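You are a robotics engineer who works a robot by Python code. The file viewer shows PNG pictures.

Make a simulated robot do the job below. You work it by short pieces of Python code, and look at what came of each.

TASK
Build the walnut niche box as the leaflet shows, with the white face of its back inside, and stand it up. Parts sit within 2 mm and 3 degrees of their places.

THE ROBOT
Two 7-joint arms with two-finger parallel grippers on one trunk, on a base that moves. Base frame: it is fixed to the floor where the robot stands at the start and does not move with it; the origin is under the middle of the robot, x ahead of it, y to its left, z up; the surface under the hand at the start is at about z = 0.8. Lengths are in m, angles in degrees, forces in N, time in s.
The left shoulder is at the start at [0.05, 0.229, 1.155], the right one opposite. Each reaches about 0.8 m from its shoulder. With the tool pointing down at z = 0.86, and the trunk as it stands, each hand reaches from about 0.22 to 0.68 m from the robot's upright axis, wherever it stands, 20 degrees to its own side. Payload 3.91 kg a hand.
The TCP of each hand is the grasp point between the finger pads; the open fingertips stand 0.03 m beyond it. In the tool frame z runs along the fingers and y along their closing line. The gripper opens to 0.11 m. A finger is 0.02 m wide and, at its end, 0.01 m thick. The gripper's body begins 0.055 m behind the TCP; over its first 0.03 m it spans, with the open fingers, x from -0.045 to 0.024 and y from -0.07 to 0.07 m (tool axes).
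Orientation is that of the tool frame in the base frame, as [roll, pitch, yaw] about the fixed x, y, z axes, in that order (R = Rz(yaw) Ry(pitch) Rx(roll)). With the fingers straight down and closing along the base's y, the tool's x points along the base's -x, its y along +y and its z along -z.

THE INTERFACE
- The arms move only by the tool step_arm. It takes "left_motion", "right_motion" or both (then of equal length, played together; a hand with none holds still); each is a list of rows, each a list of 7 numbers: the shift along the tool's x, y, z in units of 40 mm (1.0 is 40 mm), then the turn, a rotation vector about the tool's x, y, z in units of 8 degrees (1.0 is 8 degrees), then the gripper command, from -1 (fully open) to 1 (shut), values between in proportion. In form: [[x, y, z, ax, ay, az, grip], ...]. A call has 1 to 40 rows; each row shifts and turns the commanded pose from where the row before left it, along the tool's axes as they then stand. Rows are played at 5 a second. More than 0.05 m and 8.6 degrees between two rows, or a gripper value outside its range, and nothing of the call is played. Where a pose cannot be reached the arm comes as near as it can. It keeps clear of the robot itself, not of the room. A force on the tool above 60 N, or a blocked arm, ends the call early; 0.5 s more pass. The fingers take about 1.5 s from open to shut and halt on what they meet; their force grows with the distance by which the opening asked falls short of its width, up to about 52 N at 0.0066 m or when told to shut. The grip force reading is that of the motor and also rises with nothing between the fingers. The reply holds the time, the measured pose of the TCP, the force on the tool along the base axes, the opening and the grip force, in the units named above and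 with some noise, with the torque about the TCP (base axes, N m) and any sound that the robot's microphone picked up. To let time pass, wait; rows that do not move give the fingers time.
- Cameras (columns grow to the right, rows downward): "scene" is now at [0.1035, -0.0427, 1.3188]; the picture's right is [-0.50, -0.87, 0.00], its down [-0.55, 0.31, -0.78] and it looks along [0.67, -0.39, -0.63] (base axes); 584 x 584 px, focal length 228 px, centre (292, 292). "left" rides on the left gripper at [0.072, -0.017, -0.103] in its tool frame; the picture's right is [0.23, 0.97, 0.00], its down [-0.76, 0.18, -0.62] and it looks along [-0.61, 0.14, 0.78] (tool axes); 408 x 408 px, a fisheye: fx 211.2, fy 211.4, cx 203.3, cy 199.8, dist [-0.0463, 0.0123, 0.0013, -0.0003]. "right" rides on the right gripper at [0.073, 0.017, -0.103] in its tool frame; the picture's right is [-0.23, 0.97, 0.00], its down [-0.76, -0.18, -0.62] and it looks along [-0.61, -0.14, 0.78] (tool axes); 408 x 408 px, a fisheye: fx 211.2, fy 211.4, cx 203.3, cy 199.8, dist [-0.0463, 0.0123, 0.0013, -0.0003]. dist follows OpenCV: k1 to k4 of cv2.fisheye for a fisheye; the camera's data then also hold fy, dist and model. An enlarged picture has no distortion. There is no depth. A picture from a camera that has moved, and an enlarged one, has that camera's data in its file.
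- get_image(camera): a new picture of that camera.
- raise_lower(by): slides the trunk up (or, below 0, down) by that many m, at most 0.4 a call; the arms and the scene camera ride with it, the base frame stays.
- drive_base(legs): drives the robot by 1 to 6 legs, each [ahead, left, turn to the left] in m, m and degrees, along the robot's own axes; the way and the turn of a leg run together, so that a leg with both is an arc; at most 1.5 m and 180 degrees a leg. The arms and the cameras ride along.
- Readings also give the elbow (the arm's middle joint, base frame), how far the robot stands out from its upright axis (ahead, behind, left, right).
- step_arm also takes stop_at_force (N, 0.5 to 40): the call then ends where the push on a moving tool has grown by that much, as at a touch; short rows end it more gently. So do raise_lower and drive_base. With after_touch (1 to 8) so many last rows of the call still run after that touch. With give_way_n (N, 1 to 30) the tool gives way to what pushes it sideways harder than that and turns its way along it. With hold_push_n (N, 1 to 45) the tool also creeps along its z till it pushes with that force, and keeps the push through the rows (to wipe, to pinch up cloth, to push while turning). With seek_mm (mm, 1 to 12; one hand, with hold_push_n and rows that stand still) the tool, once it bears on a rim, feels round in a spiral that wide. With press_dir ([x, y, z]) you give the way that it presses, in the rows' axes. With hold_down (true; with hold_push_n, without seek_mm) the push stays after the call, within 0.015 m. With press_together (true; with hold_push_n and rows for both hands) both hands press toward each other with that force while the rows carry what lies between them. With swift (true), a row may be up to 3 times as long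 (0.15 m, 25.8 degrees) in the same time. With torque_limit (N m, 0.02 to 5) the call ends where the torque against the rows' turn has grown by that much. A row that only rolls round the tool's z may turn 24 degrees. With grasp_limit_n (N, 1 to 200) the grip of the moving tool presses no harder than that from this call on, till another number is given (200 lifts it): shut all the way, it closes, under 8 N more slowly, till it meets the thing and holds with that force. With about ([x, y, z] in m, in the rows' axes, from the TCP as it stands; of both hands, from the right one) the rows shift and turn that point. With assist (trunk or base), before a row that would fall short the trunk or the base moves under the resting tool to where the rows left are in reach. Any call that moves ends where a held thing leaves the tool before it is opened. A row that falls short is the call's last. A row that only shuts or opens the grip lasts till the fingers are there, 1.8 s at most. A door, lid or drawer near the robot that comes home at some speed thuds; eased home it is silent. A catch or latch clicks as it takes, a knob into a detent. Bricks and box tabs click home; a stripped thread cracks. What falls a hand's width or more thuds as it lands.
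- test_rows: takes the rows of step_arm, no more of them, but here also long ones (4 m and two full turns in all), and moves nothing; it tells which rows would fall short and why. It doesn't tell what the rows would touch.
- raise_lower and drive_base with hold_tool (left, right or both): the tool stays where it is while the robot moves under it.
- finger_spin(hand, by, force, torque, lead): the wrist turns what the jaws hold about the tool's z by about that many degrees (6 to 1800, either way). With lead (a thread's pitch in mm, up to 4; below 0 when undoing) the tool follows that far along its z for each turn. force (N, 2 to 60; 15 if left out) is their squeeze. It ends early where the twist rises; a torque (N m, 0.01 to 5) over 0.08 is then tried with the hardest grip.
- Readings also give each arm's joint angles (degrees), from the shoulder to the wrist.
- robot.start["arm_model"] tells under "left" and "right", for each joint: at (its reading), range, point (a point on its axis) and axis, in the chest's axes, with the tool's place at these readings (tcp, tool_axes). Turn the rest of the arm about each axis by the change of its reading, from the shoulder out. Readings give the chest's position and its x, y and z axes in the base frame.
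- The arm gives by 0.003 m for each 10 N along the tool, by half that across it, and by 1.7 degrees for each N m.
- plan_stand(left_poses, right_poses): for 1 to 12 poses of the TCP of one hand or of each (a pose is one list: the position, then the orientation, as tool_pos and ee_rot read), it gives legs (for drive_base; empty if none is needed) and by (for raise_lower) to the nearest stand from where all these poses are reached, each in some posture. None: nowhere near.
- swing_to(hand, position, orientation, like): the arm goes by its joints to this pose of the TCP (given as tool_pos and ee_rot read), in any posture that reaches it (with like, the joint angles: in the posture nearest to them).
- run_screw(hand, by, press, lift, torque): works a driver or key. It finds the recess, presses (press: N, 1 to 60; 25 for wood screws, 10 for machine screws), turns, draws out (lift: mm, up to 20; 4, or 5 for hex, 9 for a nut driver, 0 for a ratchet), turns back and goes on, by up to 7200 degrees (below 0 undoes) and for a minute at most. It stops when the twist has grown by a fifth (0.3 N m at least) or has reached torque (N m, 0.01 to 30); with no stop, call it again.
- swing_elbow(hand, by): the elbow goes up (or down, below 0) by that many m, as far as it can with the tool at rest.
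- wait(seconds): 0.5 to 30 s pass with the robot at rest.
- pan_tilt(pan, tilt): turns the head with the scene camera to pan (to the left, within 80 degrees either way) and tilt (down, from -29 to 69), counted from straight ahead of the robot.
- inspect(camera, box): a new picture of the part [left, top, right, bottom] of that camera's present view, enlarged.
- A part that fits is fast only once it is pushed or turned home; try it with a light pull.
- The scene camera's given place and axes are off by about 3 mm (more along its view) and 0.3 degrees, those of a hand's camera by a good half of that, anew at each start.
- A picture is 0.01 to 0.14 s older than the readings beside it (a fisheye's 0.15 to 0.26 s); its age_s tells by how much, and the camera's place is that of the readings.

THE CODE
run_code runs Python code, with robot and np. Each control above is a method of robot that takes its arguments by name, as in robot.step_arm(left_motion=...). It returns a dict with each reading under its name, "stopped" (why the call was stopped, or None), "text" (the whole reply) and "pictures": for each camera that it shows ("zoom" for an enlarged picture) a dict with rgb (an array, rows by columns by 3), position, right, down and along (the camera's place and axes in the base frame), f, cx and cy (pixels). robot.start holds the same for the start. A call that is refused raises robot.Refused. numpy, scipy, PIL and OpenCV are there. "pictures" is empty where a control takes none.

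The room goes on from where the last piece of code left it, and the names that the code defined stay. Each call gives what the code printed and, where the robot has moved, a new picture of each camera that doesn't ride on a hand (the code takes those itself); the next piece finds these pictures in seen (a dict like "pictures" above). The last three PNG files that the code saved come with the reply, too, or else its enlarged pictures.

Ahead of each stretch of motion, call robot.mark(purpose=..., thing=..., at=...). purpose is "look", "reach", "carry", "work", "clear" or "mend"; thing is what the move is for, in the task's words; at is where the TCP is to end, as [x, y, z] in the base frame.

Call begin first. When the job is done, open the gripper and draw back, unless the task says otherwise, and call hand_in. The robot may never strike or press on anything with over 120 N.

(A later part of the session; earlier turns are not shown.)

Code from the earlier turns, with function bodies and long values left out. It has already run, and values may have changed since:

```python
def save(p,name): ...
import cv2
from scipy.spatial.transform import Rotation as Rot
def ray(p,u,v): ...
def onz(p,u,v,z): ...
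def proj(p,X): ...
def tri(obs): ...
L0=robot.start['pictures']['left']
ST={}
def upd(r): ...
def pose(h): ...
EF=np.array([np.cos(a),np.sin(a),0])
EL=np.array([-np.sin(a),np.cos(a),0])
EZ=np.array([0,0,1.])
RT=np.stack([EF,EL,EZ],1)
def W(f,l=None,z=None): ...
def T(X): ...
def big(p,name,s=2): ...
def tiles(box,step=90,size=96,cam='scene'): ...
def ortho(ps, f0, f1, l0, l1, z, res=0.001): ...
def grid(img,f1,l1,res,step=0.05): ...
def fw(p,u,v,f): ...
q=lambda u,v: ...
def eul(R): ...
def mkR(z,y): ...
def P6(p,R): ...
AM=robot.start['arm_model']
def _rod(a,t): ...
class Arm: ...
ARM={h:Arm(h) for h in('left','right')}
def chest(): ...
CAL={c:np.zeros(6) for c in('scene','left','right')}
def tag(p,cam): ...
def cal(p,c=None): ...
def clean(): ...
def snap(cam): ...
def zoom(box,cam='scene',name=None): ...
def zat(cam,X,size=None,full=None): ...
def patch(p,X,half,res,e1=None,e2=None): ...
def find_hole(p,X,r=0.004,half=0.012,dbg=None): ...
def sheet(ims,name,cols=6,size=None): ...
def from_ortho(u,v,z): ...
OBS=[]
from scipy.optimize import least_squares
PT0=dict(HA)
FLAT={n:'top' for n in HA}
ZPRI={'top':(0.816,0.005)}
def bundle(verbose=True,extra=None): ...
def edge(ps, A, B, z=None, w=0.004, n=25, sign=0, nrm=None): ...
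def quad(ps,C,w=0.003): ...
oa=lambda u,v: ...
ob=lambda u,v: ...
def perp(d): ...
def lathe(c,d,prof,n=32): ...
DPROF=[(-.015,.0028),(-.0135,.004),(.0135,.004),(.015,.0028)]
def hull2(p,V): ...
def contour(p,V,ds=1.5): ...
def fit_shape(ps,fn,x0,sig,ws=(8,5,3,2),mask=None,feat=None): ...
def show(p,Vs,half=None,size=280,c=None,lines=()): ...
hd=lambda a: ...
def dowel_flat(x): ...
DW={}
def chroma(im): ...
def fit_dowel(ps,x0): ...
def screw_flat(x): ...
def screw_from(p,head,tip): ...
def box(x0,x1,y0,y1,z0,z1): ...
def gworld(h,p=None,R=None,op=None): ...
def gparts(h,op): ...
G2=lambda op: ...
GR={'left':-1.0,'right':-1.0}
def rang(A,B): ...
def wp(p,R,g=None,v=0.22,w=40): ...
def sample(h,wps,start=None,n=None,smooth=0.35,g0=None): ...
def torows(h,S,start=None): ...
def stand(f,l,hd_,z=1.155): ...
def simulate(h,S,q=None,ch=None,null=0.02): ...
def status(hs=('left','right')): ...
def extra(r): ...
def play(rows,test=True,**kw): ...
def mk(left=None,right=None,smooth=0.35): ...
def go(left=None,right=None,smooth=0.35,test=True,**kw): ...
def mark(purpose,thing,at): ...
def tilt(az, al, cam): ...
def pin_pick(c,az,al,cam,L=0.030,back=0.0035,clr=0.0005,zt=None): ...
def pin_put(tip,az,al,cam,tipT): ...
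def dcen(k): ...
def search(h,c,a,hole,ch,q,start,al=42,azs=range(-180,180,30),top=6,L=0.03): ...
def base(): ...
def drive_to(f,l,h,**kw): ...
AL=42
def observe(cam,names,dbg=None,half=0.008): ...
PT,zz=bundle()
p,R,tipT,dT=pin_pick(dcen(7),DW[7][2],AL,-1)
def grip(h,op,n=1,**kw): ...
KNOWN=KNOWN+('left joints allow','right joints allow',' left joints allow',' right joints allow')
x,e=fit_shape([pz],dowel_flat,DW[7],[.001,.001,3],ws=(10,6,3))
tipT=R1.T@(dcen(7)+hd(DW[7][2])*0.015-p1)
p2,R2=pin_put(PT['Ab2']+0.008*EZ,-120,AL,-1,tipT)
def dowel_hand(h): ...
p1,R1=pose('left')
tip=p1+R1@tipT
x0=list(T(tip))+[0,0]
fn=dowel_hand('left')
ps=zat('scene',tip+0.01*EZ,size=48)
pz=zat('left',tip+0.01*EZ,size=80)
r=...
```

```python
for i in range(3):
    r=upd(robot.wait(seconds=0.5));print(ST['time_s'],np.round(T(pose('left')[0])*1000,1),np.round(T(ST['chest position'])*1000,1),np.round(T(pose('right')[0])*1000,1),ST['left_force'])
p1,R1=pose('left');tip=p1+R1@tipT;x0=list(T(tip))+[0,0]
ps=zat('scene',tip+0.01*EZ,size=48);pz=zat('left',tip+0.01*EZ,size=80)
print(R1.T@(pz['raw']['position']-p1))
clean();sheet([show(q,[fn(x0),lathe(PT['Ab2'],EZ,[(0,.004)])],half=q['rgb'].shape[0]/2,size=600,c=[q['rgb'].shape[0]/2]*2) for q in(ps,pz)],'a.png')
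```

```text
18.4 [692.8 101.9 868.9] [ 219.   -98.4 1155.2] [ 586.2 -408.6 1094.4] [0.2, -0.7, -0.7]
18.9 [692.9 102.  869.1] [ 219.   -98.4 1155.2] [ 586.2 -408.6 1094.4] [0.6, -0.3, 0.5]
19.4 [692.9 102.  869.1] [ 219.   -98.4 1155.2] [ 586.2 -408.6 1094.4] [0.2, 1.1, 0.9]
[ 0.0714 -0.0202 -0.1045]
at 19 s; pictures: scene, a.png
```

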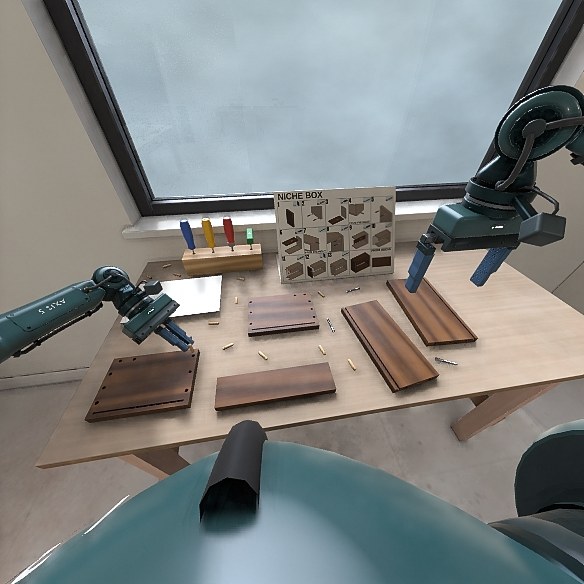

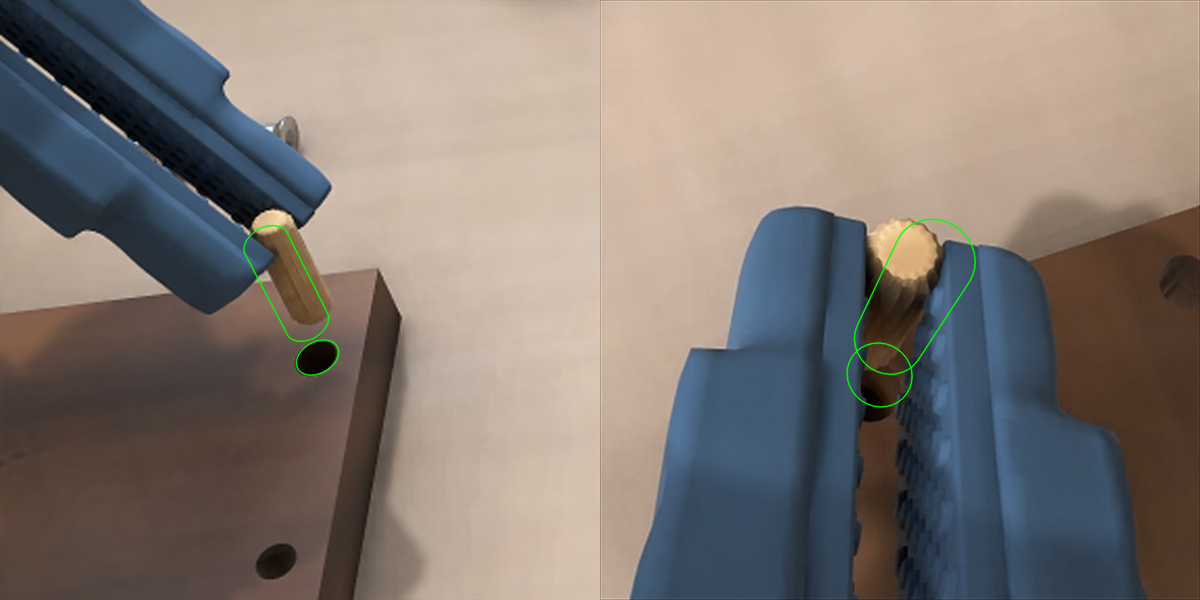

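```python
seenv=set()
for n,p,uv,vn in OBS+[('x',pz,0,'now')]:
    if vn in seenv or p['cam']=='scene': continue
    seenv.add(vn);Rf=p['Rf'];print(vn,np.round(Rf.T@(p['raw']['position']-p['tcp'])*1000,1),np.round(Rf.T@p['raw']['along'],4),np.round(Rf.T@p['raw']['right'],4))
for h,p in(('left',L0),('right',R0_:=robot.start['pictures']['right'])):
    Rf=Rot.from_euler('xyz',robot.start[h+'_ee_rot'],degrees=True).as_matrix();print('start',h,np.round(Rf.T@(p['position']-robot.start[h+'_tool_pos'])*1000,1),np.round(Rf.T@p['along'],4),np.round(Rf.T@p['right'],4))
    c=np.array(robot.start['chest position']);print('  model tcp cam',np.round(np.array(AM[h]['tool_axes'])@(p['position']-c-AM[h]['tcp'])*1000,1))
c,C=chest();pm,Rm,_,_=ARM['left'].fk(np.array(ST['left_joint angles']));pm=c+C@pm;Rm=C@Rm
print('model',np.round(T(pm)*1000,1),'reading',np.round(T(p1)*1000,1),'cam in model',np.round(Rm.T@(pz['raw']['position']-pm)*1000,1))
dbg=[];n0=len(OBS);observe('left',list(PT),dbg);print(len(OBS)-n0);clean()
```

```text
L [  73.5  -16.5 -103.2] [-0.6058  0.1414  0.783 ] [ 0.2271  0.9739 -0.0002]
R [  74.3   16.8 -101.6] [-0.6071 -0.1411  0.782 ] [-0.2276  0.9738 -0.0012]
left1 [  73.   -17.4 -102.4] [-0.6071  0.1437  0.7816] [ 0.2286  0.9735 -0.0014]
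now [  71.4  -20.2 -104.5] [-0.6051  0.1427  0.7832] [ 0.2289  0.9735 -0.0006]
start left [  71.   -18.1 -101.7] [-0.606   0.1406  0.7829] [0.2259 0.9741 0.    ]
  model tcp cam [  69.9  -16.3 -102.7]
start right [  74.    16.9 -101.6] [-0.6067 -0.1434  0.7817] [-0.2285  0.9735  0.0014]
  model tcp cam [  72.6   17.7 -102.3]
model [694.4 101.7 870.2] reading [692.9 102.  869.1] cam in model [  71.2  -18.8 -103.1]
left Ab1 [2.1 1.4] Abs [1.9 1.3] Bb1 [1.9 2. ] Bb2 [1.5 2.1] Bbs [1.6 2. ]
5
at 19 s; pictures: 233_zoom.png, 234_zoom.png, 235_zoom.png
```

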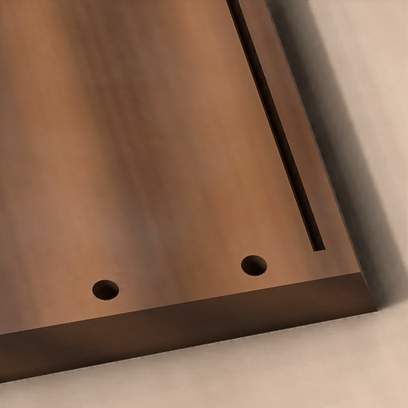

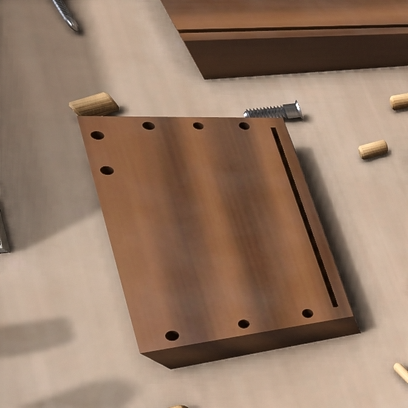

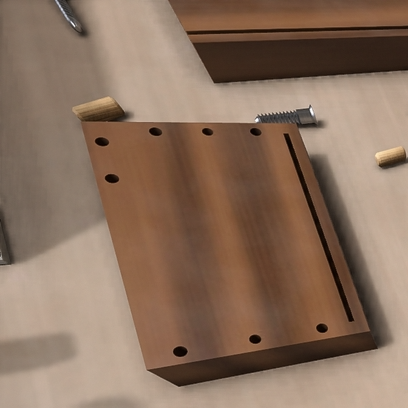

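```python
def camax(h):
    s=1 if h=='right' else -1
    al=np.array([-0.6066,-0.1421*s,0.7822]);al/=np.linalg.norm(al);rt=np.array([-0.2279*s,0.9737,0]);rt-=al*(rt@al);rt/=np.linalg.norm(rt)
    return np.stack([rt,np.cross(al,rt),al],1)
COFF={'left':np.array([0.0725,-0.017,-0.103]),'right':np.array([0.0728,0.017,-0.1027])}
def rawpose(p,h):
    A=np.stack([p['right'],p['down'],p['along']],1);R=Rot.from_matrix(A@camax(h).T).as_matrix();return np.array(p['position'])-R@COFF[h],R
TP={}
def sync(hs=('left','right')):
    for h in hs: TP[h]=rawpose(robot.get_image(camera=h)['pictures'][h],h)
def pose(h):
    if h not in TP: sync([h])
    return TP[h][0].copy(),TP[h][1].copy()
def upd(r):
    ST.update({k:v for k,v in r.items() if k not in('pictures','text')});TP.clear();return r
PT,zz=bundle();ZT=zz['top']-0.018
print({n:np.round(T(PT[n])*1000,1).tolist() for n in('Ab1','Ab2','Bb1')})
status(['left'])
p1,R1=pose('left');tip=p1+R1@tipT;x0=list(T(tip))+[0,0]
ps=zat('scene',tip+0.01*EZ,size=48);pz=zat('left',tip+0.01*EZ,size=80)
x,e=fit_shape([ps,pz],fn,x0,[.002,.002,.002,.05,.05],ws=(10,6,4,2),feat=chroma);print(np.round(np.array(x0)*1000,1),np.round(x*1000,1),e)
clean();sheet([show(q,[fn(x),lathe(PT['Ab2'],EZ,[(0,.004)])],half=q['rgb'].shape[0]/2,size=600,c=[q['rgb'].shape[0]/2]*2) for q in(ps,pz)],'a.png')
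```

```text
scene [ 2.43 -1.17  0.48] [0.124 0.171 0.007] sd [0.98 0.92 0.89] [0.066 0.064 0.067]
left [-0.3   3.23  0.74] [-0.029 -0.032  0.08 ] sd [0.39 0.88 0.75] [0.05  0.075 0.067]
right [-0.26  0.15 -1.06] [-0.102 -0.037  0.065] sd [1.29 1.37 1.2 ] [0.111 0.097 0.109]
z {'top': np.float64(0.8176922673458653)} rms mm 0.0499912820677614 view dev 0.49249782515587226 pt sd [0.3623 0.9159]
{'Ab1': [592.7, 83.4, 817.7], 'Ab2': [680.8, 83.8, 817.7], 'Bb1': [764.0, -59.6, 817.7]}
left T [696.4 101.9 869.4] z [-0.371 -0.641 -0.672] x [-0.333 -0.583  0.741] F [-0.3  1.1  0.9] M [-0.03  0.02  0.  ] w 0.0062 gf 48.0 q [65, 43, -77, 68, -57, 87, -102] el [0.49 0.33 1.06]
[684.4  81.2 828.6   0.    0. ] [682.5  81.3 830.5 -21.    2.2] 0.3717750614103379
at 19 s; pictures: a.png
```

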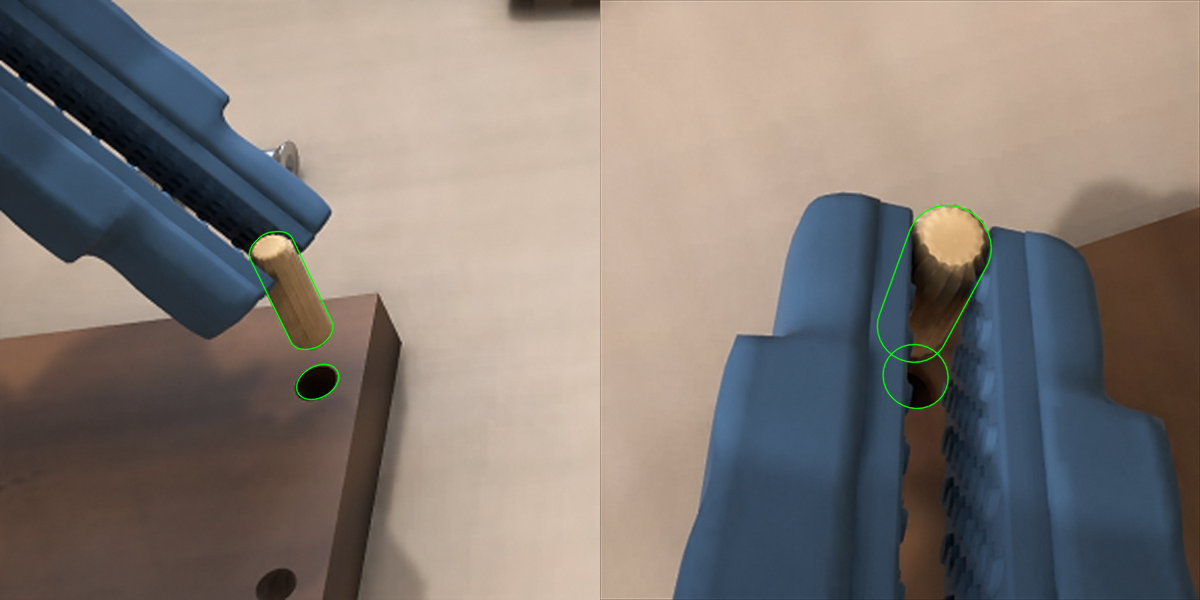

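```python
def rot_between(a,b):
    a=a/np.linalg.norm(a);b=b/np.linalg.norm(b);c=np.cross(a,b);s=np.linalg.norm(c)
    return np.eye(3) if s<1e-9 else Rot.from_rotvec(c/s*np.arctan2(s,a@b)).as_matrix()
tipT=R1.T@(W(*x[:3])-p1);dT=R1.T@W(x[3],x[4],-1);dT/=np.linalg.norm(dT);print(tipT,dT,'protrusion',(tipT-[-0.01,0,0.03])@dT)
R2=rot_between(R1@dT,-EZ)@R1;p2=PT['Ab2']+0.002*EZ-R2@tipT
mark('carry','dowel',p2-0.012*EZ)
go(left=[wp(p2+0.004*EZ,R2,v=0.03),wp(p2,R2,v=0.03)]);upd(robot.wait(seconds=0.5));status(['left'])
p1,R1=pose('left');tip=p1+R1@tipT;print('tip-hole',np.round(T(tip-PT['Ab2'])*1000,2),np.round(T(R1@dT),3))
ps=zat('scene',tip+0.01*EZ,size=32)
clean();sheet([show(ps,[lathe(tip-0.015*(R1@dT),R1@dT,DPROF),lathe(PT['Ab2'],EZ,[(0,.004)])],half=292,size=500,c=[292]*2),show(ps,[],half=292,size=500,c=[292]*2)],'a.png')
```

```text
[-0.0122  0.0017  0.0444] [-0.7349  0.0161  0.6779] protrusion 0.011407041857613369
left T [691.8 105.1 858.9] z [-0.36  -0.644 -0.675] x [-0.345 -0.58   0.738] F [0.  0.2 0.1] M [ 0.   -0.01  0.  ] w 0.0062 gf 48.4 q [64, 44, -77, 68, -58, 85, -103] el [0.49 0.33 1.05]
tip-hole [-2.3   0.51  2.21] [-0.005 -0.003 -1.   ]
at 21 s; pictures: scene, a.png
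```

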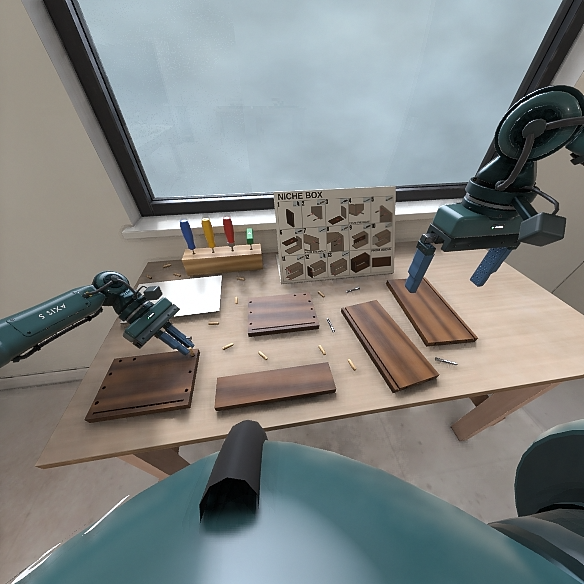

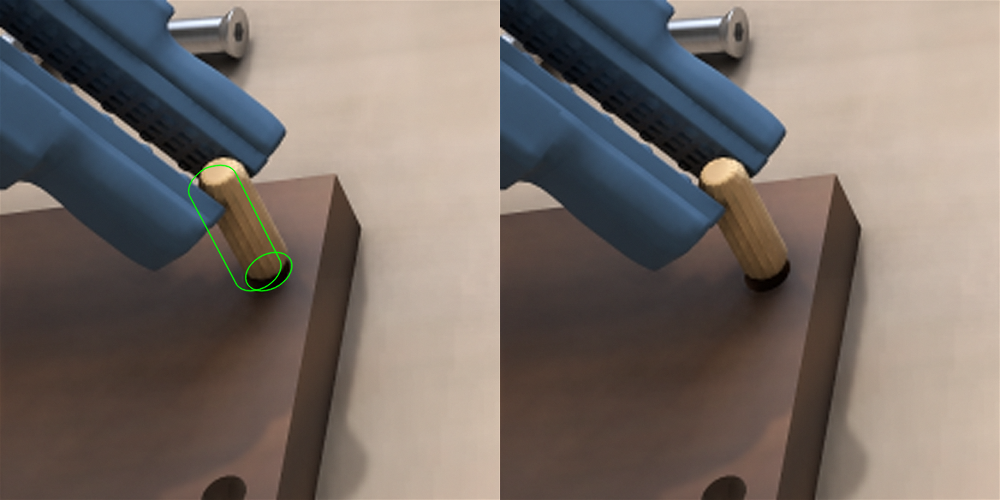

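```python
print('aim    ',np.round(T(p2)*1000,1))
print('reading',np.round(T(ST['left_tool_pos'])*1000,1))
print('camera ',np.round(T(p1)*1000,1))
c,C=chest();pm=c+C@ARM['left'].fk(np.array(ST['left_joint angles']))[0];print('model  ',np.round(T(pm)*1000,1))
n0=len(OBS);observe('left',list(PT));observe('scene',list(PT));NEW=OBS[n0:];del OBS[n0:]
x0=list(T(tip)+[0.002,0,0])+[0,0]
ps=zat('scene',tip+0.01*EZ,size=48);pz=zat('left',tip+0.01*EZ,size=80)
x,e=fit_shape([ps],fn,x0,[.002,.002,.0003,.005,.005],ws=(10,6,4,2),feat=chroma);print(np.round(x*1000,1),e)
clean();sheet([show(q,[fn(x),lathe(PT['Ab2'],EZ,[(0,.004)])],half=q['rgb'].shape[0]/2,size=500,c=[q['rgb'].shape[0]/2]*2) for q in(ps,pz)],'a.png')
```

```text
aim     [693.9 104.5 858.8]
reading [692.4 104.9 858.7]
camera  [691.8 105.1 858.9]
model   [691.6 103.6 858.9]
left Ab1 [-2.6  0.5] Abs [-2.5  0.6] Bb1 [-2.2  0.2] Bb2 [-2.   0.1] Bbs [-2.2  0.2]
scene Ab1 [-0.3  0.2] Ab2 [-0.2  0.2] Abs [-0.2  0.2] Ar1 [-0.3  0.1] Ar2 [-0.3  0.1] At1 [-0.3  0.1] At2 [-0.3  0.2] Ats [-0.3  0.1] Bb1 [-0.3  0.2] Bb2 [-0.3  0.2] Bbs [-0.4  0.2] Br1 [-0.3  0.2] Br2 [-0.2  0.3] Bt1 [-0.2  0.3] Bt2 [-0.2  0.2] Bts [-0.2  0.2]
[ 701.8   95.8  785.6 -202.9  -91.3] 0.35562914905085896
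at 21 s; pictures: a.png
```

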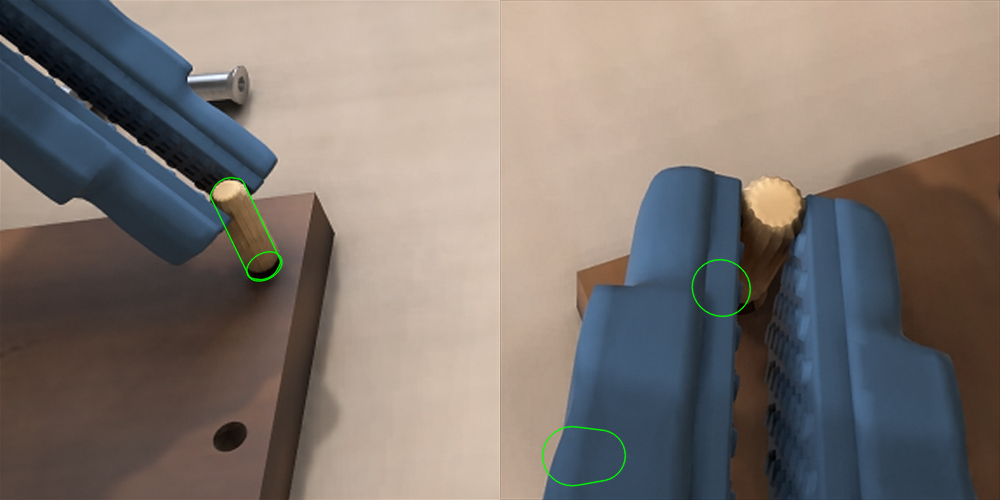

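```python
OBS+=NEW
import inspect as _i
def bundle(verbose=True):
    names=sorted({o[0] for o in OBS});vs=sorted({o[3] for o in OBS});cams=['scene','left','right'];zs=sorted(ZPRI)
    ni={n:i for i,n in enumerate(names)};vi={v:i for i,v in enumerate(vs)};vp={o[3]:o[1] for o in OBS}
    sg=np.r_[[.003,.003,.005],[np.radians(.3)]*3,[.0015]*3,[np.radians(.2)]*3,[.0015]*3,[np.radians(.2)]*3];mu=np.zeros(18)
    for k,(m,s) in CPRI.items(): mu[k]=m;sg[k]=s
    sv=np.array([np.r_[[.0003]*3,[np.radians(.03)]*3] if vp[v]['cam']=='scene' else np.r_[[vp[v].get('sd',.0012)]*3,[np.radians(.06)]*3] for v in vs])
    def unpack(x):
        c=(mu+x[:18]*sg).reshape(3,6);k=18;v=x[k:k+6*len(vs)].reshape(-1,6)*sv;k+=6*len(vs)
        z={n:ZPRI[n][0]+x[k+i]*ZPRI[n][1] for i,n in enumerate(zs)};k+=len(zs)
        P=np.array([PT0[n] for n in names])+x[k:].reshape(-1,3)*0.001
        for n in names:
            if n in FLAT: P[ni[n],2]=z[FLAT[n]]
        return c,v,z,P
    pre=[]
    for n,p,uv,vn in OBS:
        q=dict(p);q.update(p['raw']);o,d=ray(q,*uv);pre.append((ni[n],cams.index(p['cam']),vi[vn],o,p['Rf'],p['Rf'].T@d))
    I,C,V,O,RF,D=[np.array([a[i] for a in pre]) for i in range(6)]
    def err(x):
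        c,v,z,P=unpack(x);cc=c[C]+v[V]
        o=O+np.einsum('nij,nj->ni',RF,cc[:,:3]);d=np.einsum('nij,nj->ni',RF,Rot.from_rotvec(cc[:,3:]).apply(D))
        return np.cross(P[I]-o,d)
    npri=18+6*len(vs)+len(zs)
    def res(x):
        e=err(x)/0.00008; n=np.linalg.norm(e,axis=1,keepdims=True); e=e/np.sqrt(np.maximum(1,n/3))
        return np.r_[e.ravel(),x[:npri],x[npri:]*0.01]
    s=least_squares(res,np.zeros(npri+3*len(names)));c,v,z,P=unpack(s.x)
    sd=np.sqrt(np.diag(np.linalg.inv(s.jac.T@s.jac)))
    for i,k in enumerate(cams): CAL[k]=c[i]
    if verbose:
        for i,k in enumerate(cams): print(k,np.round(c[i,:3]*1000,2),np.round(np.degrees(c[i,3:]),3),'sd',np.round(sd[6*i:6*i+3]*sg[6*i:6*i+3]*1000,2))
        print('z',z,'rms mm',round(np.sqrt((err(s.x)**2).sum(1).mean())*1000,3),'pt sd',sd[npri:npri+2])
    return {n:P[ni[n]] for n in names},z
CPRI={7:(0.002,0.0002)}
ZPRI['top']=(0.818,0.0005)
old=PT['Ab2'].copy();PT,zz=bundle();ZT=zz['top']-0.018;print('Ab2',T(PT['Ab2']),'was',T(old))
# pose estimator: commanded steps, fused with the two noisy readings
EST={};VAR={}
def measured(h):
    pc,Rc=rawpose(robot.get_image(camera=h)['pictures'][h],h)
    pr=np.array(ST[h+'_tool_pos'],float);Rr=Rot.from_euler('xyz',ST[h+'_ee_rot'],degrees=True).as_matrix()
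    return (pc+pr)/2,Rot.from_matrix(np.array([Rc,Rr])).mean().as_matrix()
def fuse(h,pred=None,q=None):
    p,R=measured(h);r=0.0008**2
    if pred is None or q is None: EST[h]=(p,R);VAR[h]=r;return
    v=VAR[h]+q**2;e=p-pred
    if np.linalg.norm(e)>4*np.sqrt(v+r): v+=e@e
    k=v/(v+r);EST[h]=(pred+k*e,R);VAR[h]=v*(1-k);LAST[h]=e
LAST={}
def pose(h): return EST[h][0].copy(),EST[h][1].copy()
def upd(r):
    ST.update({k:v for k,v in r.items() if k not in('pictures','text')});return r
fuse('right');fuse('left');EST['left']=(p2+PT['Ab2']-old-R2@[0,0,0]+0*EZ,R2);print('est vs measured',np.round(T(EST['left'][0]-measured('left')[0])*1000,1))
def play(rows,test=True,loaded=False,**kw):
    n=max(len(v) for v in rows.values())
    for i in range(0,n,40):
        part={h+'_motion':v[i:i+40] for h,v in rows.items()}
        if test:
            t=robot.test_rows(**part)['text']
            if 'every row is in reach' not in t: print('TEST:',t);raise RuntimeError('not in reach')
        r=upd(robot.step_arm(**part,**kw));extra(r)
        for h,v in rows.items():
            v=v[i:i+40];GR[h]=v[-1][6];p,R=pose(h);d=0
            for w in v: p=p+R@np.array(w[:3])*0.04;R=R@Rot.from_rotvec(np.radians(np.array(w[3:6])*8)).as_matrix();d+=np.linalg.norm(w[:3])*0.04+np.linalg.norm(w[3:6])*0.02
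            if r['stopped'] or any(k in kw for k in('hold_push_n','give_way_n','seek_mm')): fuse(h)
            elif loaded or d<1e-5: EST[h]=(p,R)
            else: fuse(h,p,min(0.001,0.0001+0.005*d))
        if r['stopped']: break
    return r
def tag(p,cam):
    p=dict(p);p['cam']=cam
    for k in('position','right','down','along'): p[k]=np.array(p[k],float)
    if cam=='scene': p['Rf']=np.stack([p['right'],p['down'],p['along']],1)
    else:
        pe,Re=pose(cam);p['Rf']=Re;p['tcp']=pe;p['given']=p['position'].copy();p['position']=pe+Re@COFF[cam];p['sd']=np.sqrt(VAR[cam]+0.0004**2)
    p['raw']={k:p[k].copy() for k in('position','right','down','along')}
    return cal(p)
p0,R0=pose('left')
mark('work','dowel',p0-0.013*EZ)
for dz in(0.006,0.010):
    go(left=[wp(p0-dz*EZ,R0,v=0.01)],smooth=0,stop_at_force=20,loaded=True)
    print(dz,np.round(T(measured('left')[0]-p0)*1000,1),np.round(T(ST['left_force']),1),ST['left_wrist_torque'])
    if ST['stopped']: break
ps=zat('scene',PT['Ab2']+0.01*EZ,size=32);clean();save(ps,'a.png')
```

```text
scene [ 2.98 -1.69  1.13] [ 0.085  0.152 -0.043] sd [0.77 0.75 0.99]
left [-0.32  2.03  0.77] [-0.007  0.032  0.038] sd [0.73 0.2  0.7 ]
right [-0.4   0.14 -0.47] [-0.096 -0.029  0.032] sd [1.16 1.14 1.13]
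z {'top': np.float64(0.8179699682911378)} rms mm 0.044 pt sd [0.7322 0.6365]
Ab2 [0.6804 0.0831 0.818 ] was [0.6808 0.0838 0.8177]
est vs measured [ 1.4 -1.2  0.3]
0.006 [-1.   1.1 -5.6] [ 1.3 -0.   3.4] [0.0, 0.08, 0.02]
0.01 [-0.5  1.5 -7.5] [ 0.7 -0.3  8.1] [-0.04, 0.18, 0.04]
at 23 s; pictures: scene, a.png
```

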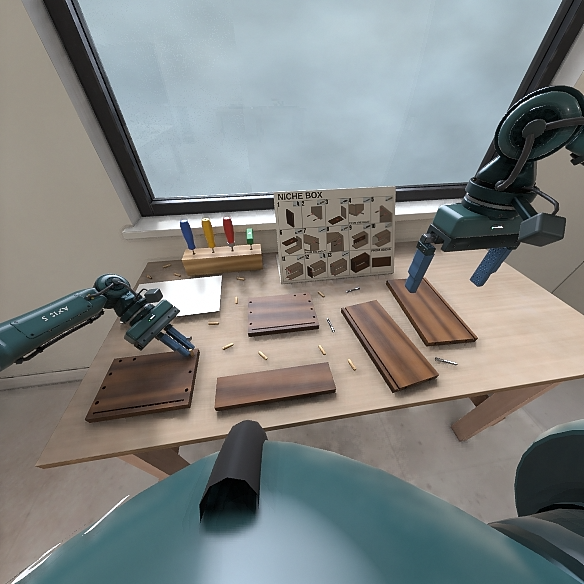

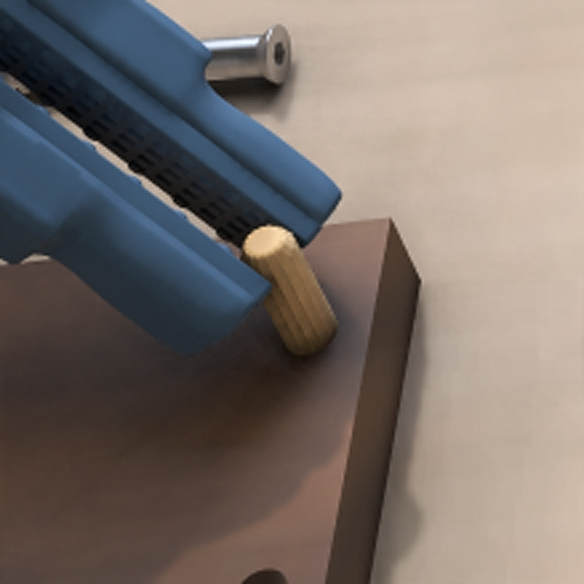

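```python
def dowel_top(H,h0,ps=None,dbg=None):
    # height of an upright dowel in hole H, from the head camera (top disc + flanks)
    ps=ps or zat('scene',H+0.01*EZ,size=48);best=None
    im=ps['rgb'].astype(np.float32);th=np.linspace(0,2*np.pi,48,endpoint=False);ring=np.cos(th)[:,None]*EF+np.sin(th)[:,None]*EL
    g=cv2.GaussianBlur(im.mean(2),(0,0),0.7);smp=lambda X:cv2.remap(g,*[(proj(ps,X)[:,i]-.5).astype(np.float32)[None] for i in(0,1)],cv2.INTER_LINEAR)[0]
    hs=np.arange(h0-0.008,h0+0.008,0.0001)
    sc=[(smp(H+(h)*EZ+0.0028*ring).mean()+smp(H+h*EZ+0.002*ring).mean())/2-smp(H+(h-0.0015)*EZ+0.0046*ring).mean() for h in hs]
    h=hs[int(np.argmax(sc))]
    if dbg is not None: dbg.append(show(ps,[lathe(H,EZ,[(0,.004),(h-.0015,.004),(h,.0028)])],half=110,size=400))
    return h
dbg=[]
for dz in(0.014,0.018):
    go(left=[wp(p0-dz*EZ,R0,v=0.01)],smooth=0,stop_at_force=20,loaded=True)
    print(dz,np.round(T(measured('left')[0]-p0)*1000,1),np.round(T(ST['left_force']),1),ST['left_wrist_torque'],dowel_top(PT['Ab2'],0.021,dbg=dbg))
    if ST['stopped']: break
clean();sheet(dbg,'a.png')
```

```text
0.014 [ -0.    1.8 -10.1] [-0.7  1.3 12.5] [-0.08, 0.26, 0.03] 0.02329999999999994
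0.018 [ -0.1   1.3 -12.2] [-1.1  2.  17.5] [-0.12, 0.37, -0.08] 0.02159999999999995
at 25 s; pictures: scene, a.png
```

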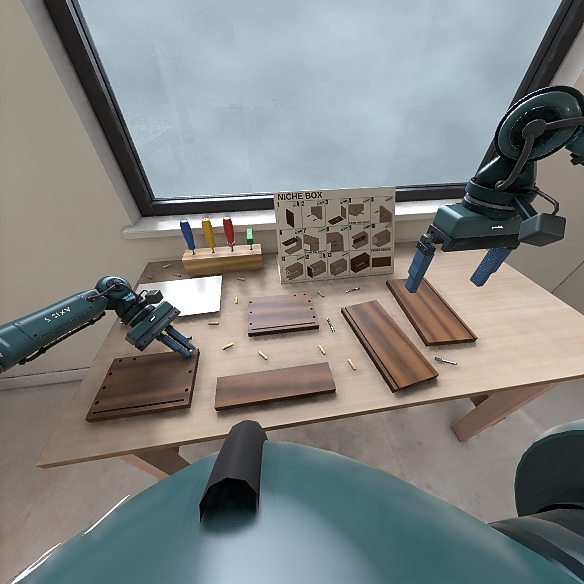

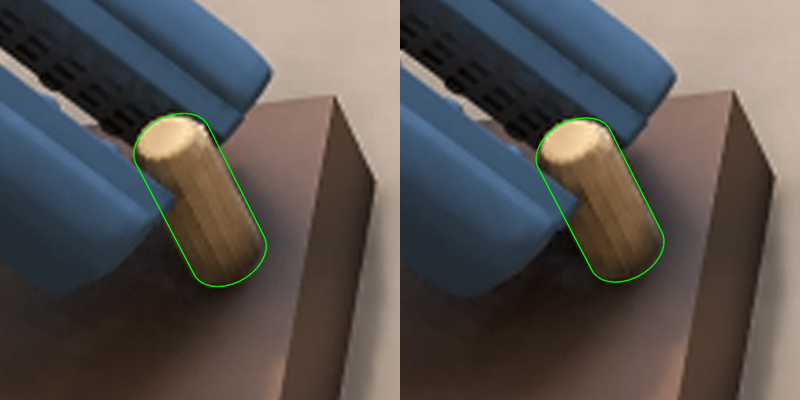

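```python
dbg=[]
for dz in(0.022,0.026):
    go(left=[wp(p0-dz*EZ,R0,v=0.01)],smooth=0,stop_at_force=20,loaded=True)
    print(dz,np.round(T(measured('left')[0]-p0)*1000,1),np.round(T(ST['left_force']),1),ST['left_wrist_torque'],dowel_top(PT['Ab2'],0.019,dbg=dbg))
    if ST['stopped']: break
clean();sheet(dbg,'a.png')
```

```text
0.022 [ -1.2   1.5 -14.1] [-0.8  2.8 23.5] [-0.15, 0.42, -0.07] 0.019699999999999947
0.026 [ -0.7   1.6 -14.3] [-2.8  5.4 28.3] [-0.16, 0.5, -0.1] 0.019699999999999947
at 26 s; pictures: scene, a.png
```

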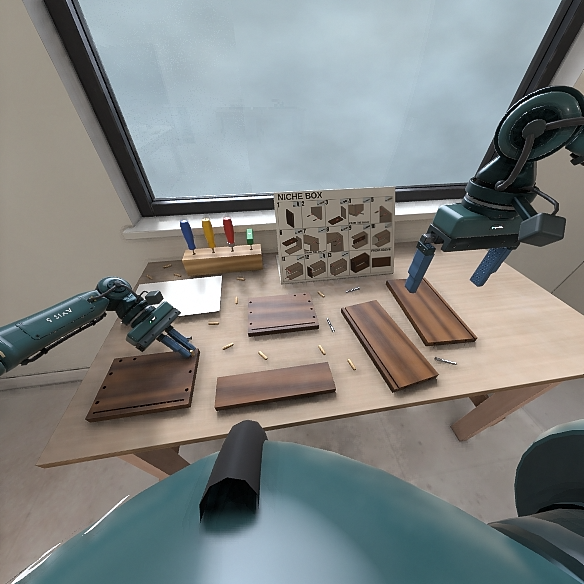

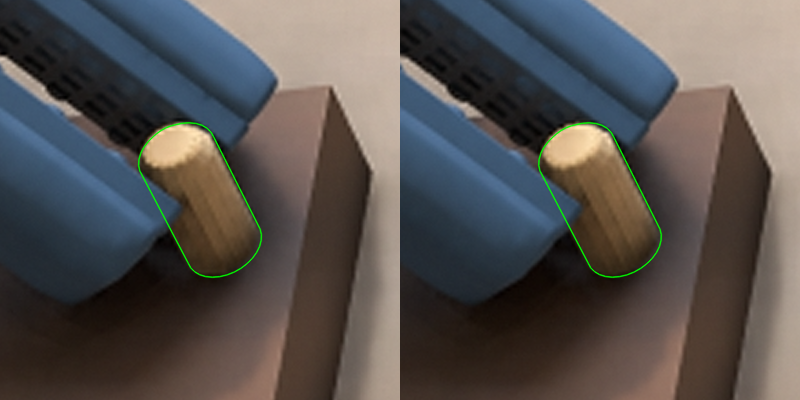

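```python
upd(robot.wait(seconds=0.5));print(np.round(T(ST['left_force']),1),ST['left_wrist_torque'],np.round(T(measured('left')[0]-p0)*1000,1))
H=PT['Ab2']
mark('work','dowel',p0-0.013*EZ)
go(left=[wp(p0-0.0135*EZ,R0,v=0.04)],smooth=0.1,loaded=True);print(np.round(T(ST['left_force']),1))
grip('left',0.018)
dbg=[];print('height',dowel_top(H,0.019,dbg=dbg))
status(['left']);ps=zat('scene',H+0.01*EZ,size=24);dbg.append(cv2.resize(ps['rgb'],(400,400)))
clean();sheet(dbg,'a.png')
```

```text
[-3.4  4.4 27.5] [-0.21, 0.57, -0.11] [ -0.6   1.6 -14.3]
[1.2 1.5 2.1]
height 0.017899999999999958
left T [693.5 103.8 845.6] z [-0.357 -0.643 -0.678] x [-0.348 -0.582  0.735] F [-0.2  0.1  2. ] M [-0.03  0.03  0.02] w 0.018 gf 0.0 q [63, 43, -77, 67, -59, 85, -104] el [0.48 0.32 1.05]
at 28 s; pictures: scene, a.png
```

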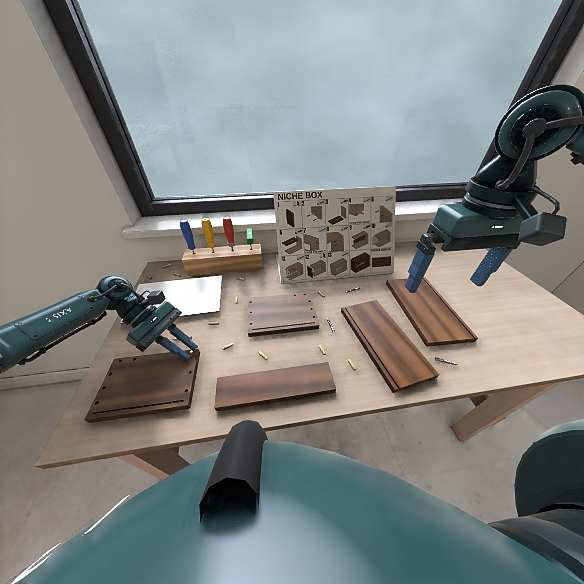

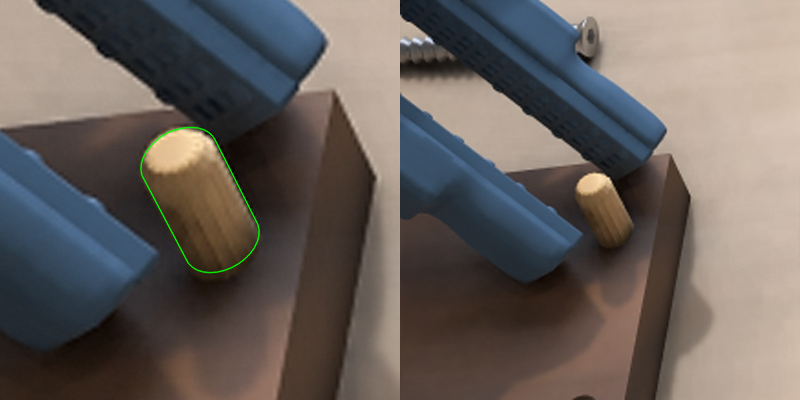

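```python
def holes_scene(names,P=None,half=0.008):
    P=P or PT;full=snap('scene');out={}
    for n in names:
        p=zat('scene',P[n],full=full);h=find_hole(p,P[n],half=half)
        if h and h['s']>10 and h['rms']<0.00015 and 0.0032<h['r']<0.0045: out[n]=h['X']
    return out
# side A model: b from the back edge, t from the bottom edge
SIDE=dict(b1=(32,9),bs=(76,9),b2=(120,9),t1=(32,191),ts=(65,191),t2=(98,191),r1=(131,182.3),r2=(131,150.3))
def rigid2(src,dst):
    src=np.array(src)[:,:2];dst=np.array(dst)[:,:2];a=src-src.mean(0);b=dst-dst.mean(0)
    th=np.arctan2((a[:,0]*b[:,1]-a[:,1]*b[:,0]).sum(),(a*b).sum());R=np.array([[np.cos(th),-np.sin(th)],[np.sin(th),np.cos(th)]])
    t=dst.mean(0)-R@src.mean(0);return R,t,np.abs(src@R.T+t-dst).max()
PA={n:PT[n].copy() for n in PT if n[0]=='A'}
def track_A(free,half=0.008):
    o=holes_scene(free,PA,half);R,t,e=rigid2([PA[n] for n in o],[o[n] for n in o]);old=PA['Ab2'].copy()
    for n in PA: PA[n][:2]=R@PA[n][:2]+t
    print('A seen',list(o),'err',round(e*1000,2),'moved',np.round(T(PA['Ab2']-old)*1000,2),'turn',round(np.degrees(np.arctan2(R[1,0],R[0,0])),2))
track_A([n for n in PA if n!='Ab2']);H=PA['Ab2']
print('height',dowel_top(H,0.019))
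p1,R1=pose('left');p3=H+0.009*EZ-R1@np.array([-0.01,0,0.03])-0.001*hd(-120)
mark('work','dowel',p3)
go(left=[wp(p1+0.004*EZ,R1,v=0.03),wp(p3,R1,v=0.03)]);grip('left',None)
dbg=[];print('height',dowel_top(H,0.019,dbg=dbg));status(['left'])
go(left=[wp(p3-0.019*EZ,R1,v=0.015)],smooth=0,stop_at_force=36,loaded=True)
print(np.round(T(measured('left')[0]-p3)*1000,1),np.round(T(ST['left_force']),1),ST['left_wrist_torque'],dowel_top(H,0.017,dbg=dbg))
clean();sheet(dbg,'a.png')
```

```text
A seen ['Ab1', 'Abs', 'Ar1', 'Ar2', 'At1', 'At2', 'Ats'] err 0.04 moved [-1.11 -0.45  0.  ] turn -0.26
height 0.01929999999999995
height 0.011
left T [686.2  97.1 853.9] z [-0.361 -0.64  -0.678] x [-0.347 -0.583  0.735] F [ 0.4 -0.4  1. ] M [ 0.    0.07 -0.01] w 0.0062 gf 39.7 q [63, 44, -77, 71, -59, 84, -102] el [0.48 0.33 1.05]
[-1.3  1.6 -7.8] [-6.2  3.6 23.8] [0.02, 0.55, -0.15] 0.009000000000000001
at 33 s; pictures: scene, a.png
```

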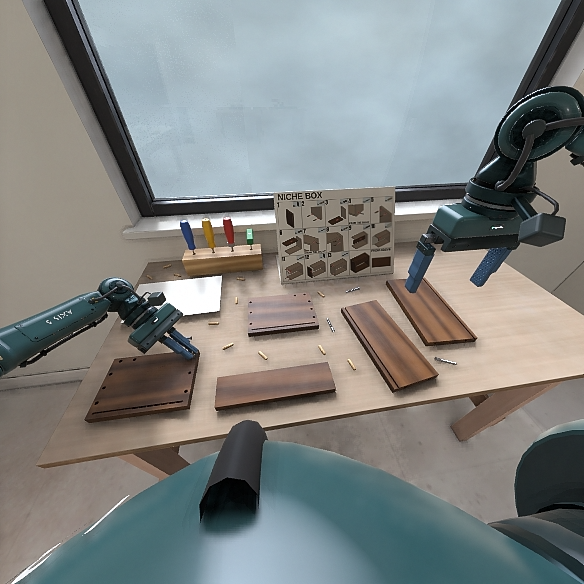

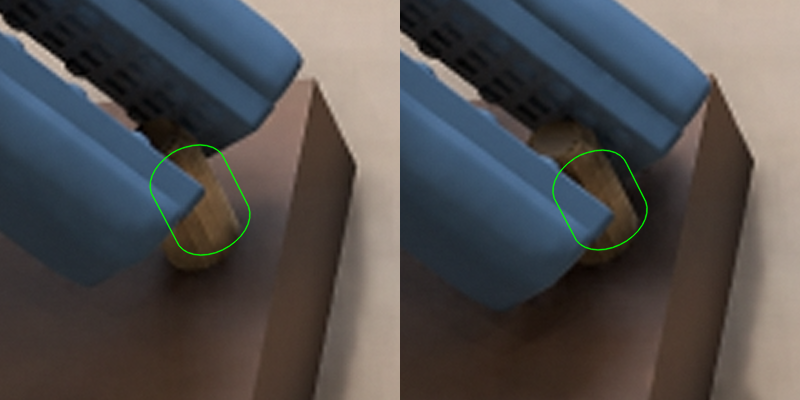

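```python
mark('work','dowel',p3+0.012*EZ)
go(left=[wp(p3-0.007*EZ,R1,v=0.05)],smooth=0.1,loaded=True);print(np.round(T(ST['left_force']),1))
grip('left',0.018)
track_A([n for n in PA if n!='Ab2']);H=PA['Ab2'];dbg=[]
h=dowel_top(H,0.018,dbg=dbg);print('height',h)
p4=H+(h+0.004)*EZ-R1@np.array([-0.01,0,0.03])
go(left=[wp(p4,R1,v=0.05)]);grip('left',None,grasp_limit_n=200);status(['left'])
ps=zat('scene',H+0.015*EZ,size=24);dbg.append(cv2.resize(ps['rgb'],(400,400)))
clean();sheet(dbg,'a.png')
```

```text
[-0.6  0.6  2.3]
A seen ['Ab1', 'Abs', 'Ar1', 'Ar2', 'At1', 'At2', 'Ats'] err 0.04 moved [-0.64  0.56  0.  ] turn -0.15
height 0.01799999999999995
left T [686.2  97.3 867.6] z [-0.353 -0.647 -0.676] x [-0.353 -0.577  0.737] F [-0.2 -0.9 -0.6] M [-0.05 -0.01  0.  ] w 0.0002 gf 38.2 q [64, 45, -76, 72, -58, 85, -101] el [0.48 0.34 1.06]
at 36 s; pictures: scene, a.png
```

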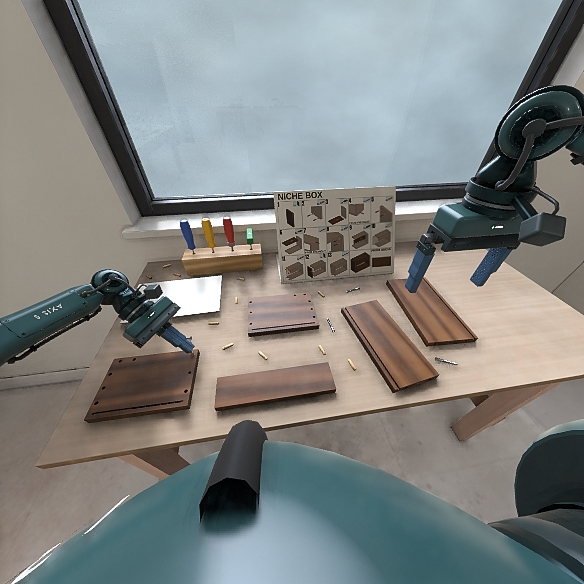

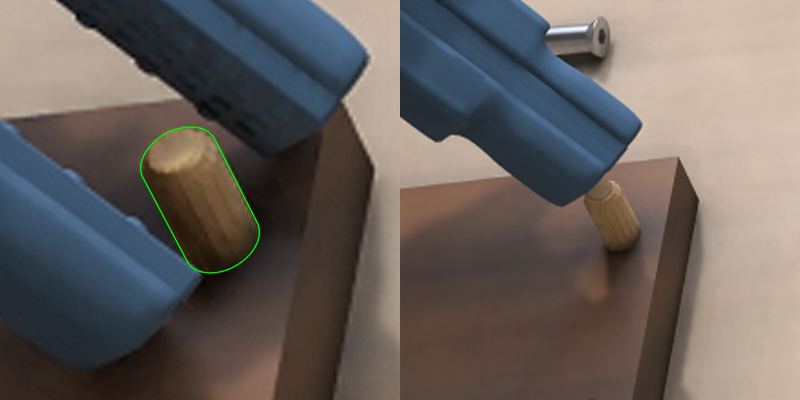

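```python
mark('work','dowel',p4-0.004*EZ)
go(left=[wp(p4-0.020*EZ,R1,v=0.02)],smooth=0,stop_at_force=35,loaded=True)
print(np.round(T(measured('left')[0]-p4)*1000,1),np.round(T(ST['left_force']),1),ST['left_wrist_torque'])
ps=zat('scene',H+0.015*EZ,size=24);dbg=[cv2.resize(ps['rgb'],(400,400))]
# straight on to the next dowel
k=6;pz=zat('scene',dcen(k));DW[k],e=fit_dowel([pz],DW[k]);print(DW[k])
p,R,tipT,dT=pin_pick(dcen(k),DW[k][2],45,-1,back=0.002,clr=0.0003)
mark('reach','dowel',p)
pc,Rc=pose('left')
go(left=[wp(p4+0.03*EZ,R1,v=0.12),wp(p+0.07*EZ,R,G2(0.03)),wp(p+0.012*EZ,R,v=0.12)]);upd(robot.wait(seconds=0.5));status(['left']);print('aim',np.round(T(p+0.012*EZ)*1000,1),LAST)
track_A([n for n in PA if n!='Ab2']);H=PA['Ab2'];print('height',dowel_top(H,0.018,dbg=dbg))
pz=zat('left',dcen(k),size=80);dbg.append(show(pz,[dowel_flat(DW[k])],half=204,size=400,c=(204,204)))
clean();sheet(dbg,'a.png')
```

```text
[ 0.9  1.  -4.6] [-4.6  4.9 33. ] [-0.16, 0.52, 0.0]
[ 0.7921  0.049  85.2126]
left T [789.8  23.6 839.5] z [ 0.055  0.706 -0.706] x [-0.062 -0.703 -0.709] F [0.2 0.5 0. ] M [-0.02 -0.01 -0.01] w 0.0292 gf 0.1 q [79, -7, -115, 37, -111, 98, -46] el [0.57 0.07 1.09]
aim [789.8  21.9 840.6] {'left': array([ 0.001 ,  0.0023, -0.0016])}
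A seen ['Ab1', 'Abs', 'Ar1', 'Ar2', 'At1', 'At2', 'Ats'] err 0.04 moved [-0.1   0.12  0.  ] turn 0.01
height 0.01809999999999995
at 42 s; pictures: scene, a.png
```

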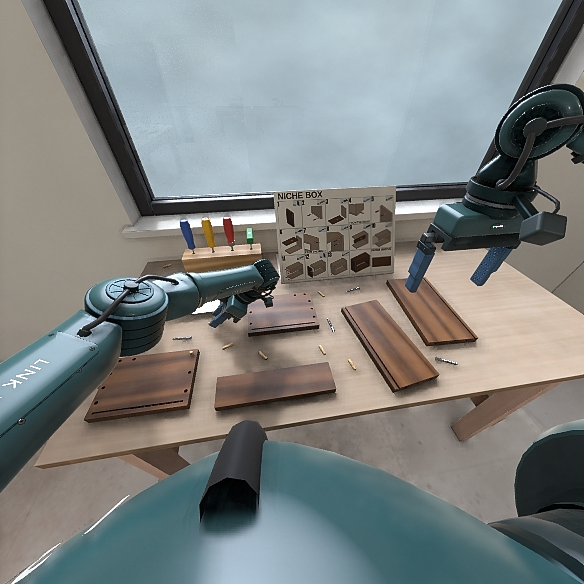

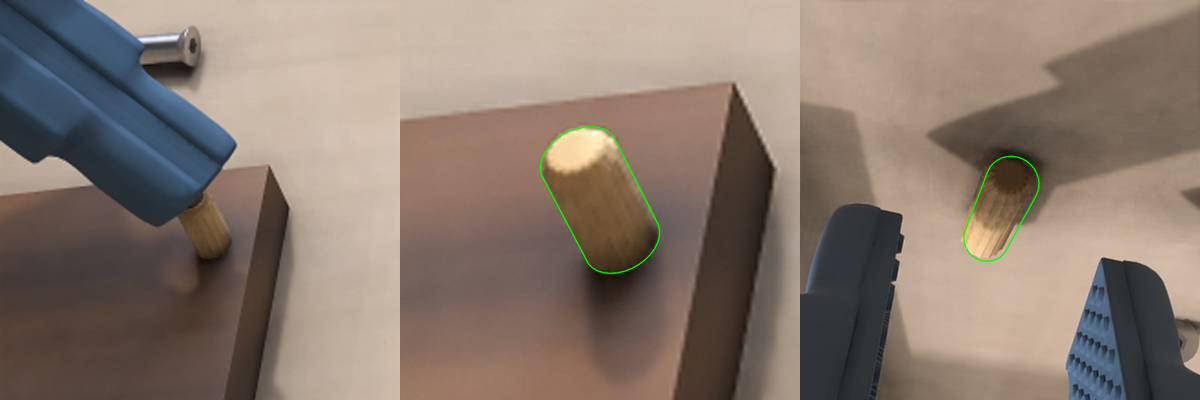

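```python
def shift_est(h,d,var=None):
    EST[h]=(EST[h][0]+d,EST[h][1])
    if var is not None: VAR[h]=var
def locate_by_dowel(h,k,dbg=None,sz=None):
    pz=zat(h,dcen(k),size=80);V=dowel_flat(DW[k]);s=np.sqrt(VAR[h]+0.0004**2)
    o,d=ray(pz,*proj(pz,dcen(k))[0]);a,b=perp(d)
    f=lambda x:V+x[0]*a+x[1]*b
    x,e=fit_shape([pz],f,[0,0],[.003,.003],ws=(14,8,4),feat=chroma);x,e=fit_shape([pz],f,x,[.001,.001],ws=(3,2))
    off=-(x[0]*a+x[1]*b)
    if dbg is not None: dbg.append(show(pz,[f(x)],half=150,size=400))
    return off,d
def touch(h,p,R,down=0.004,force=2.5):
    go(**{h:[wp(p-down*EZ,R,v=0.008)]},smooth=0.0,stop_at_force=force)
dbg=[];off,d=locate_by_dowel('left',k,dbg);print('hand offset',np.round(T(off)*1000,2));shift_est('left',off,0.0005**2)
go(left=[wp(p,R,v=0.03)],smooth=0.2);upd(robot.wait(seconds=0.5));status(['left']);print('aim',np.round(T(p)*1000,1),LAST)
off,d=locate_by_dowel('left',k,dbg);print('hand offset',np.round(T(off)*1000,2))
G=gworld('left');ps=zat('scene',dcen(k),size=32);dbg.append(show(ps,G[:2]+[dowel_flat(DW[k])],half=292,size=400,c=(292,292)))
clean();sheet(dbg,'a.png')
```

```text
hand offset [-0.75 -0.01 -0.  ]
left T [790.   21.6 828.8] z [ 0.058  0.705 -0.707] x [-0.056 -0.705 -0.707] F [0.5 0.  0.4] M [-0.01  0.    0.02] w 0.0292 gf 0.1 q [77, -9, -115, 34, -112, 97, -46] el [0.57 0.06 1.08]
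aim [789.8  21.9 828.6] {'left': array([ 0.    , -0.0014,  0.0007])}
hand offset [-0.19 -0.06 -0.19]
at 43 s; pictures: scene, a.png
```

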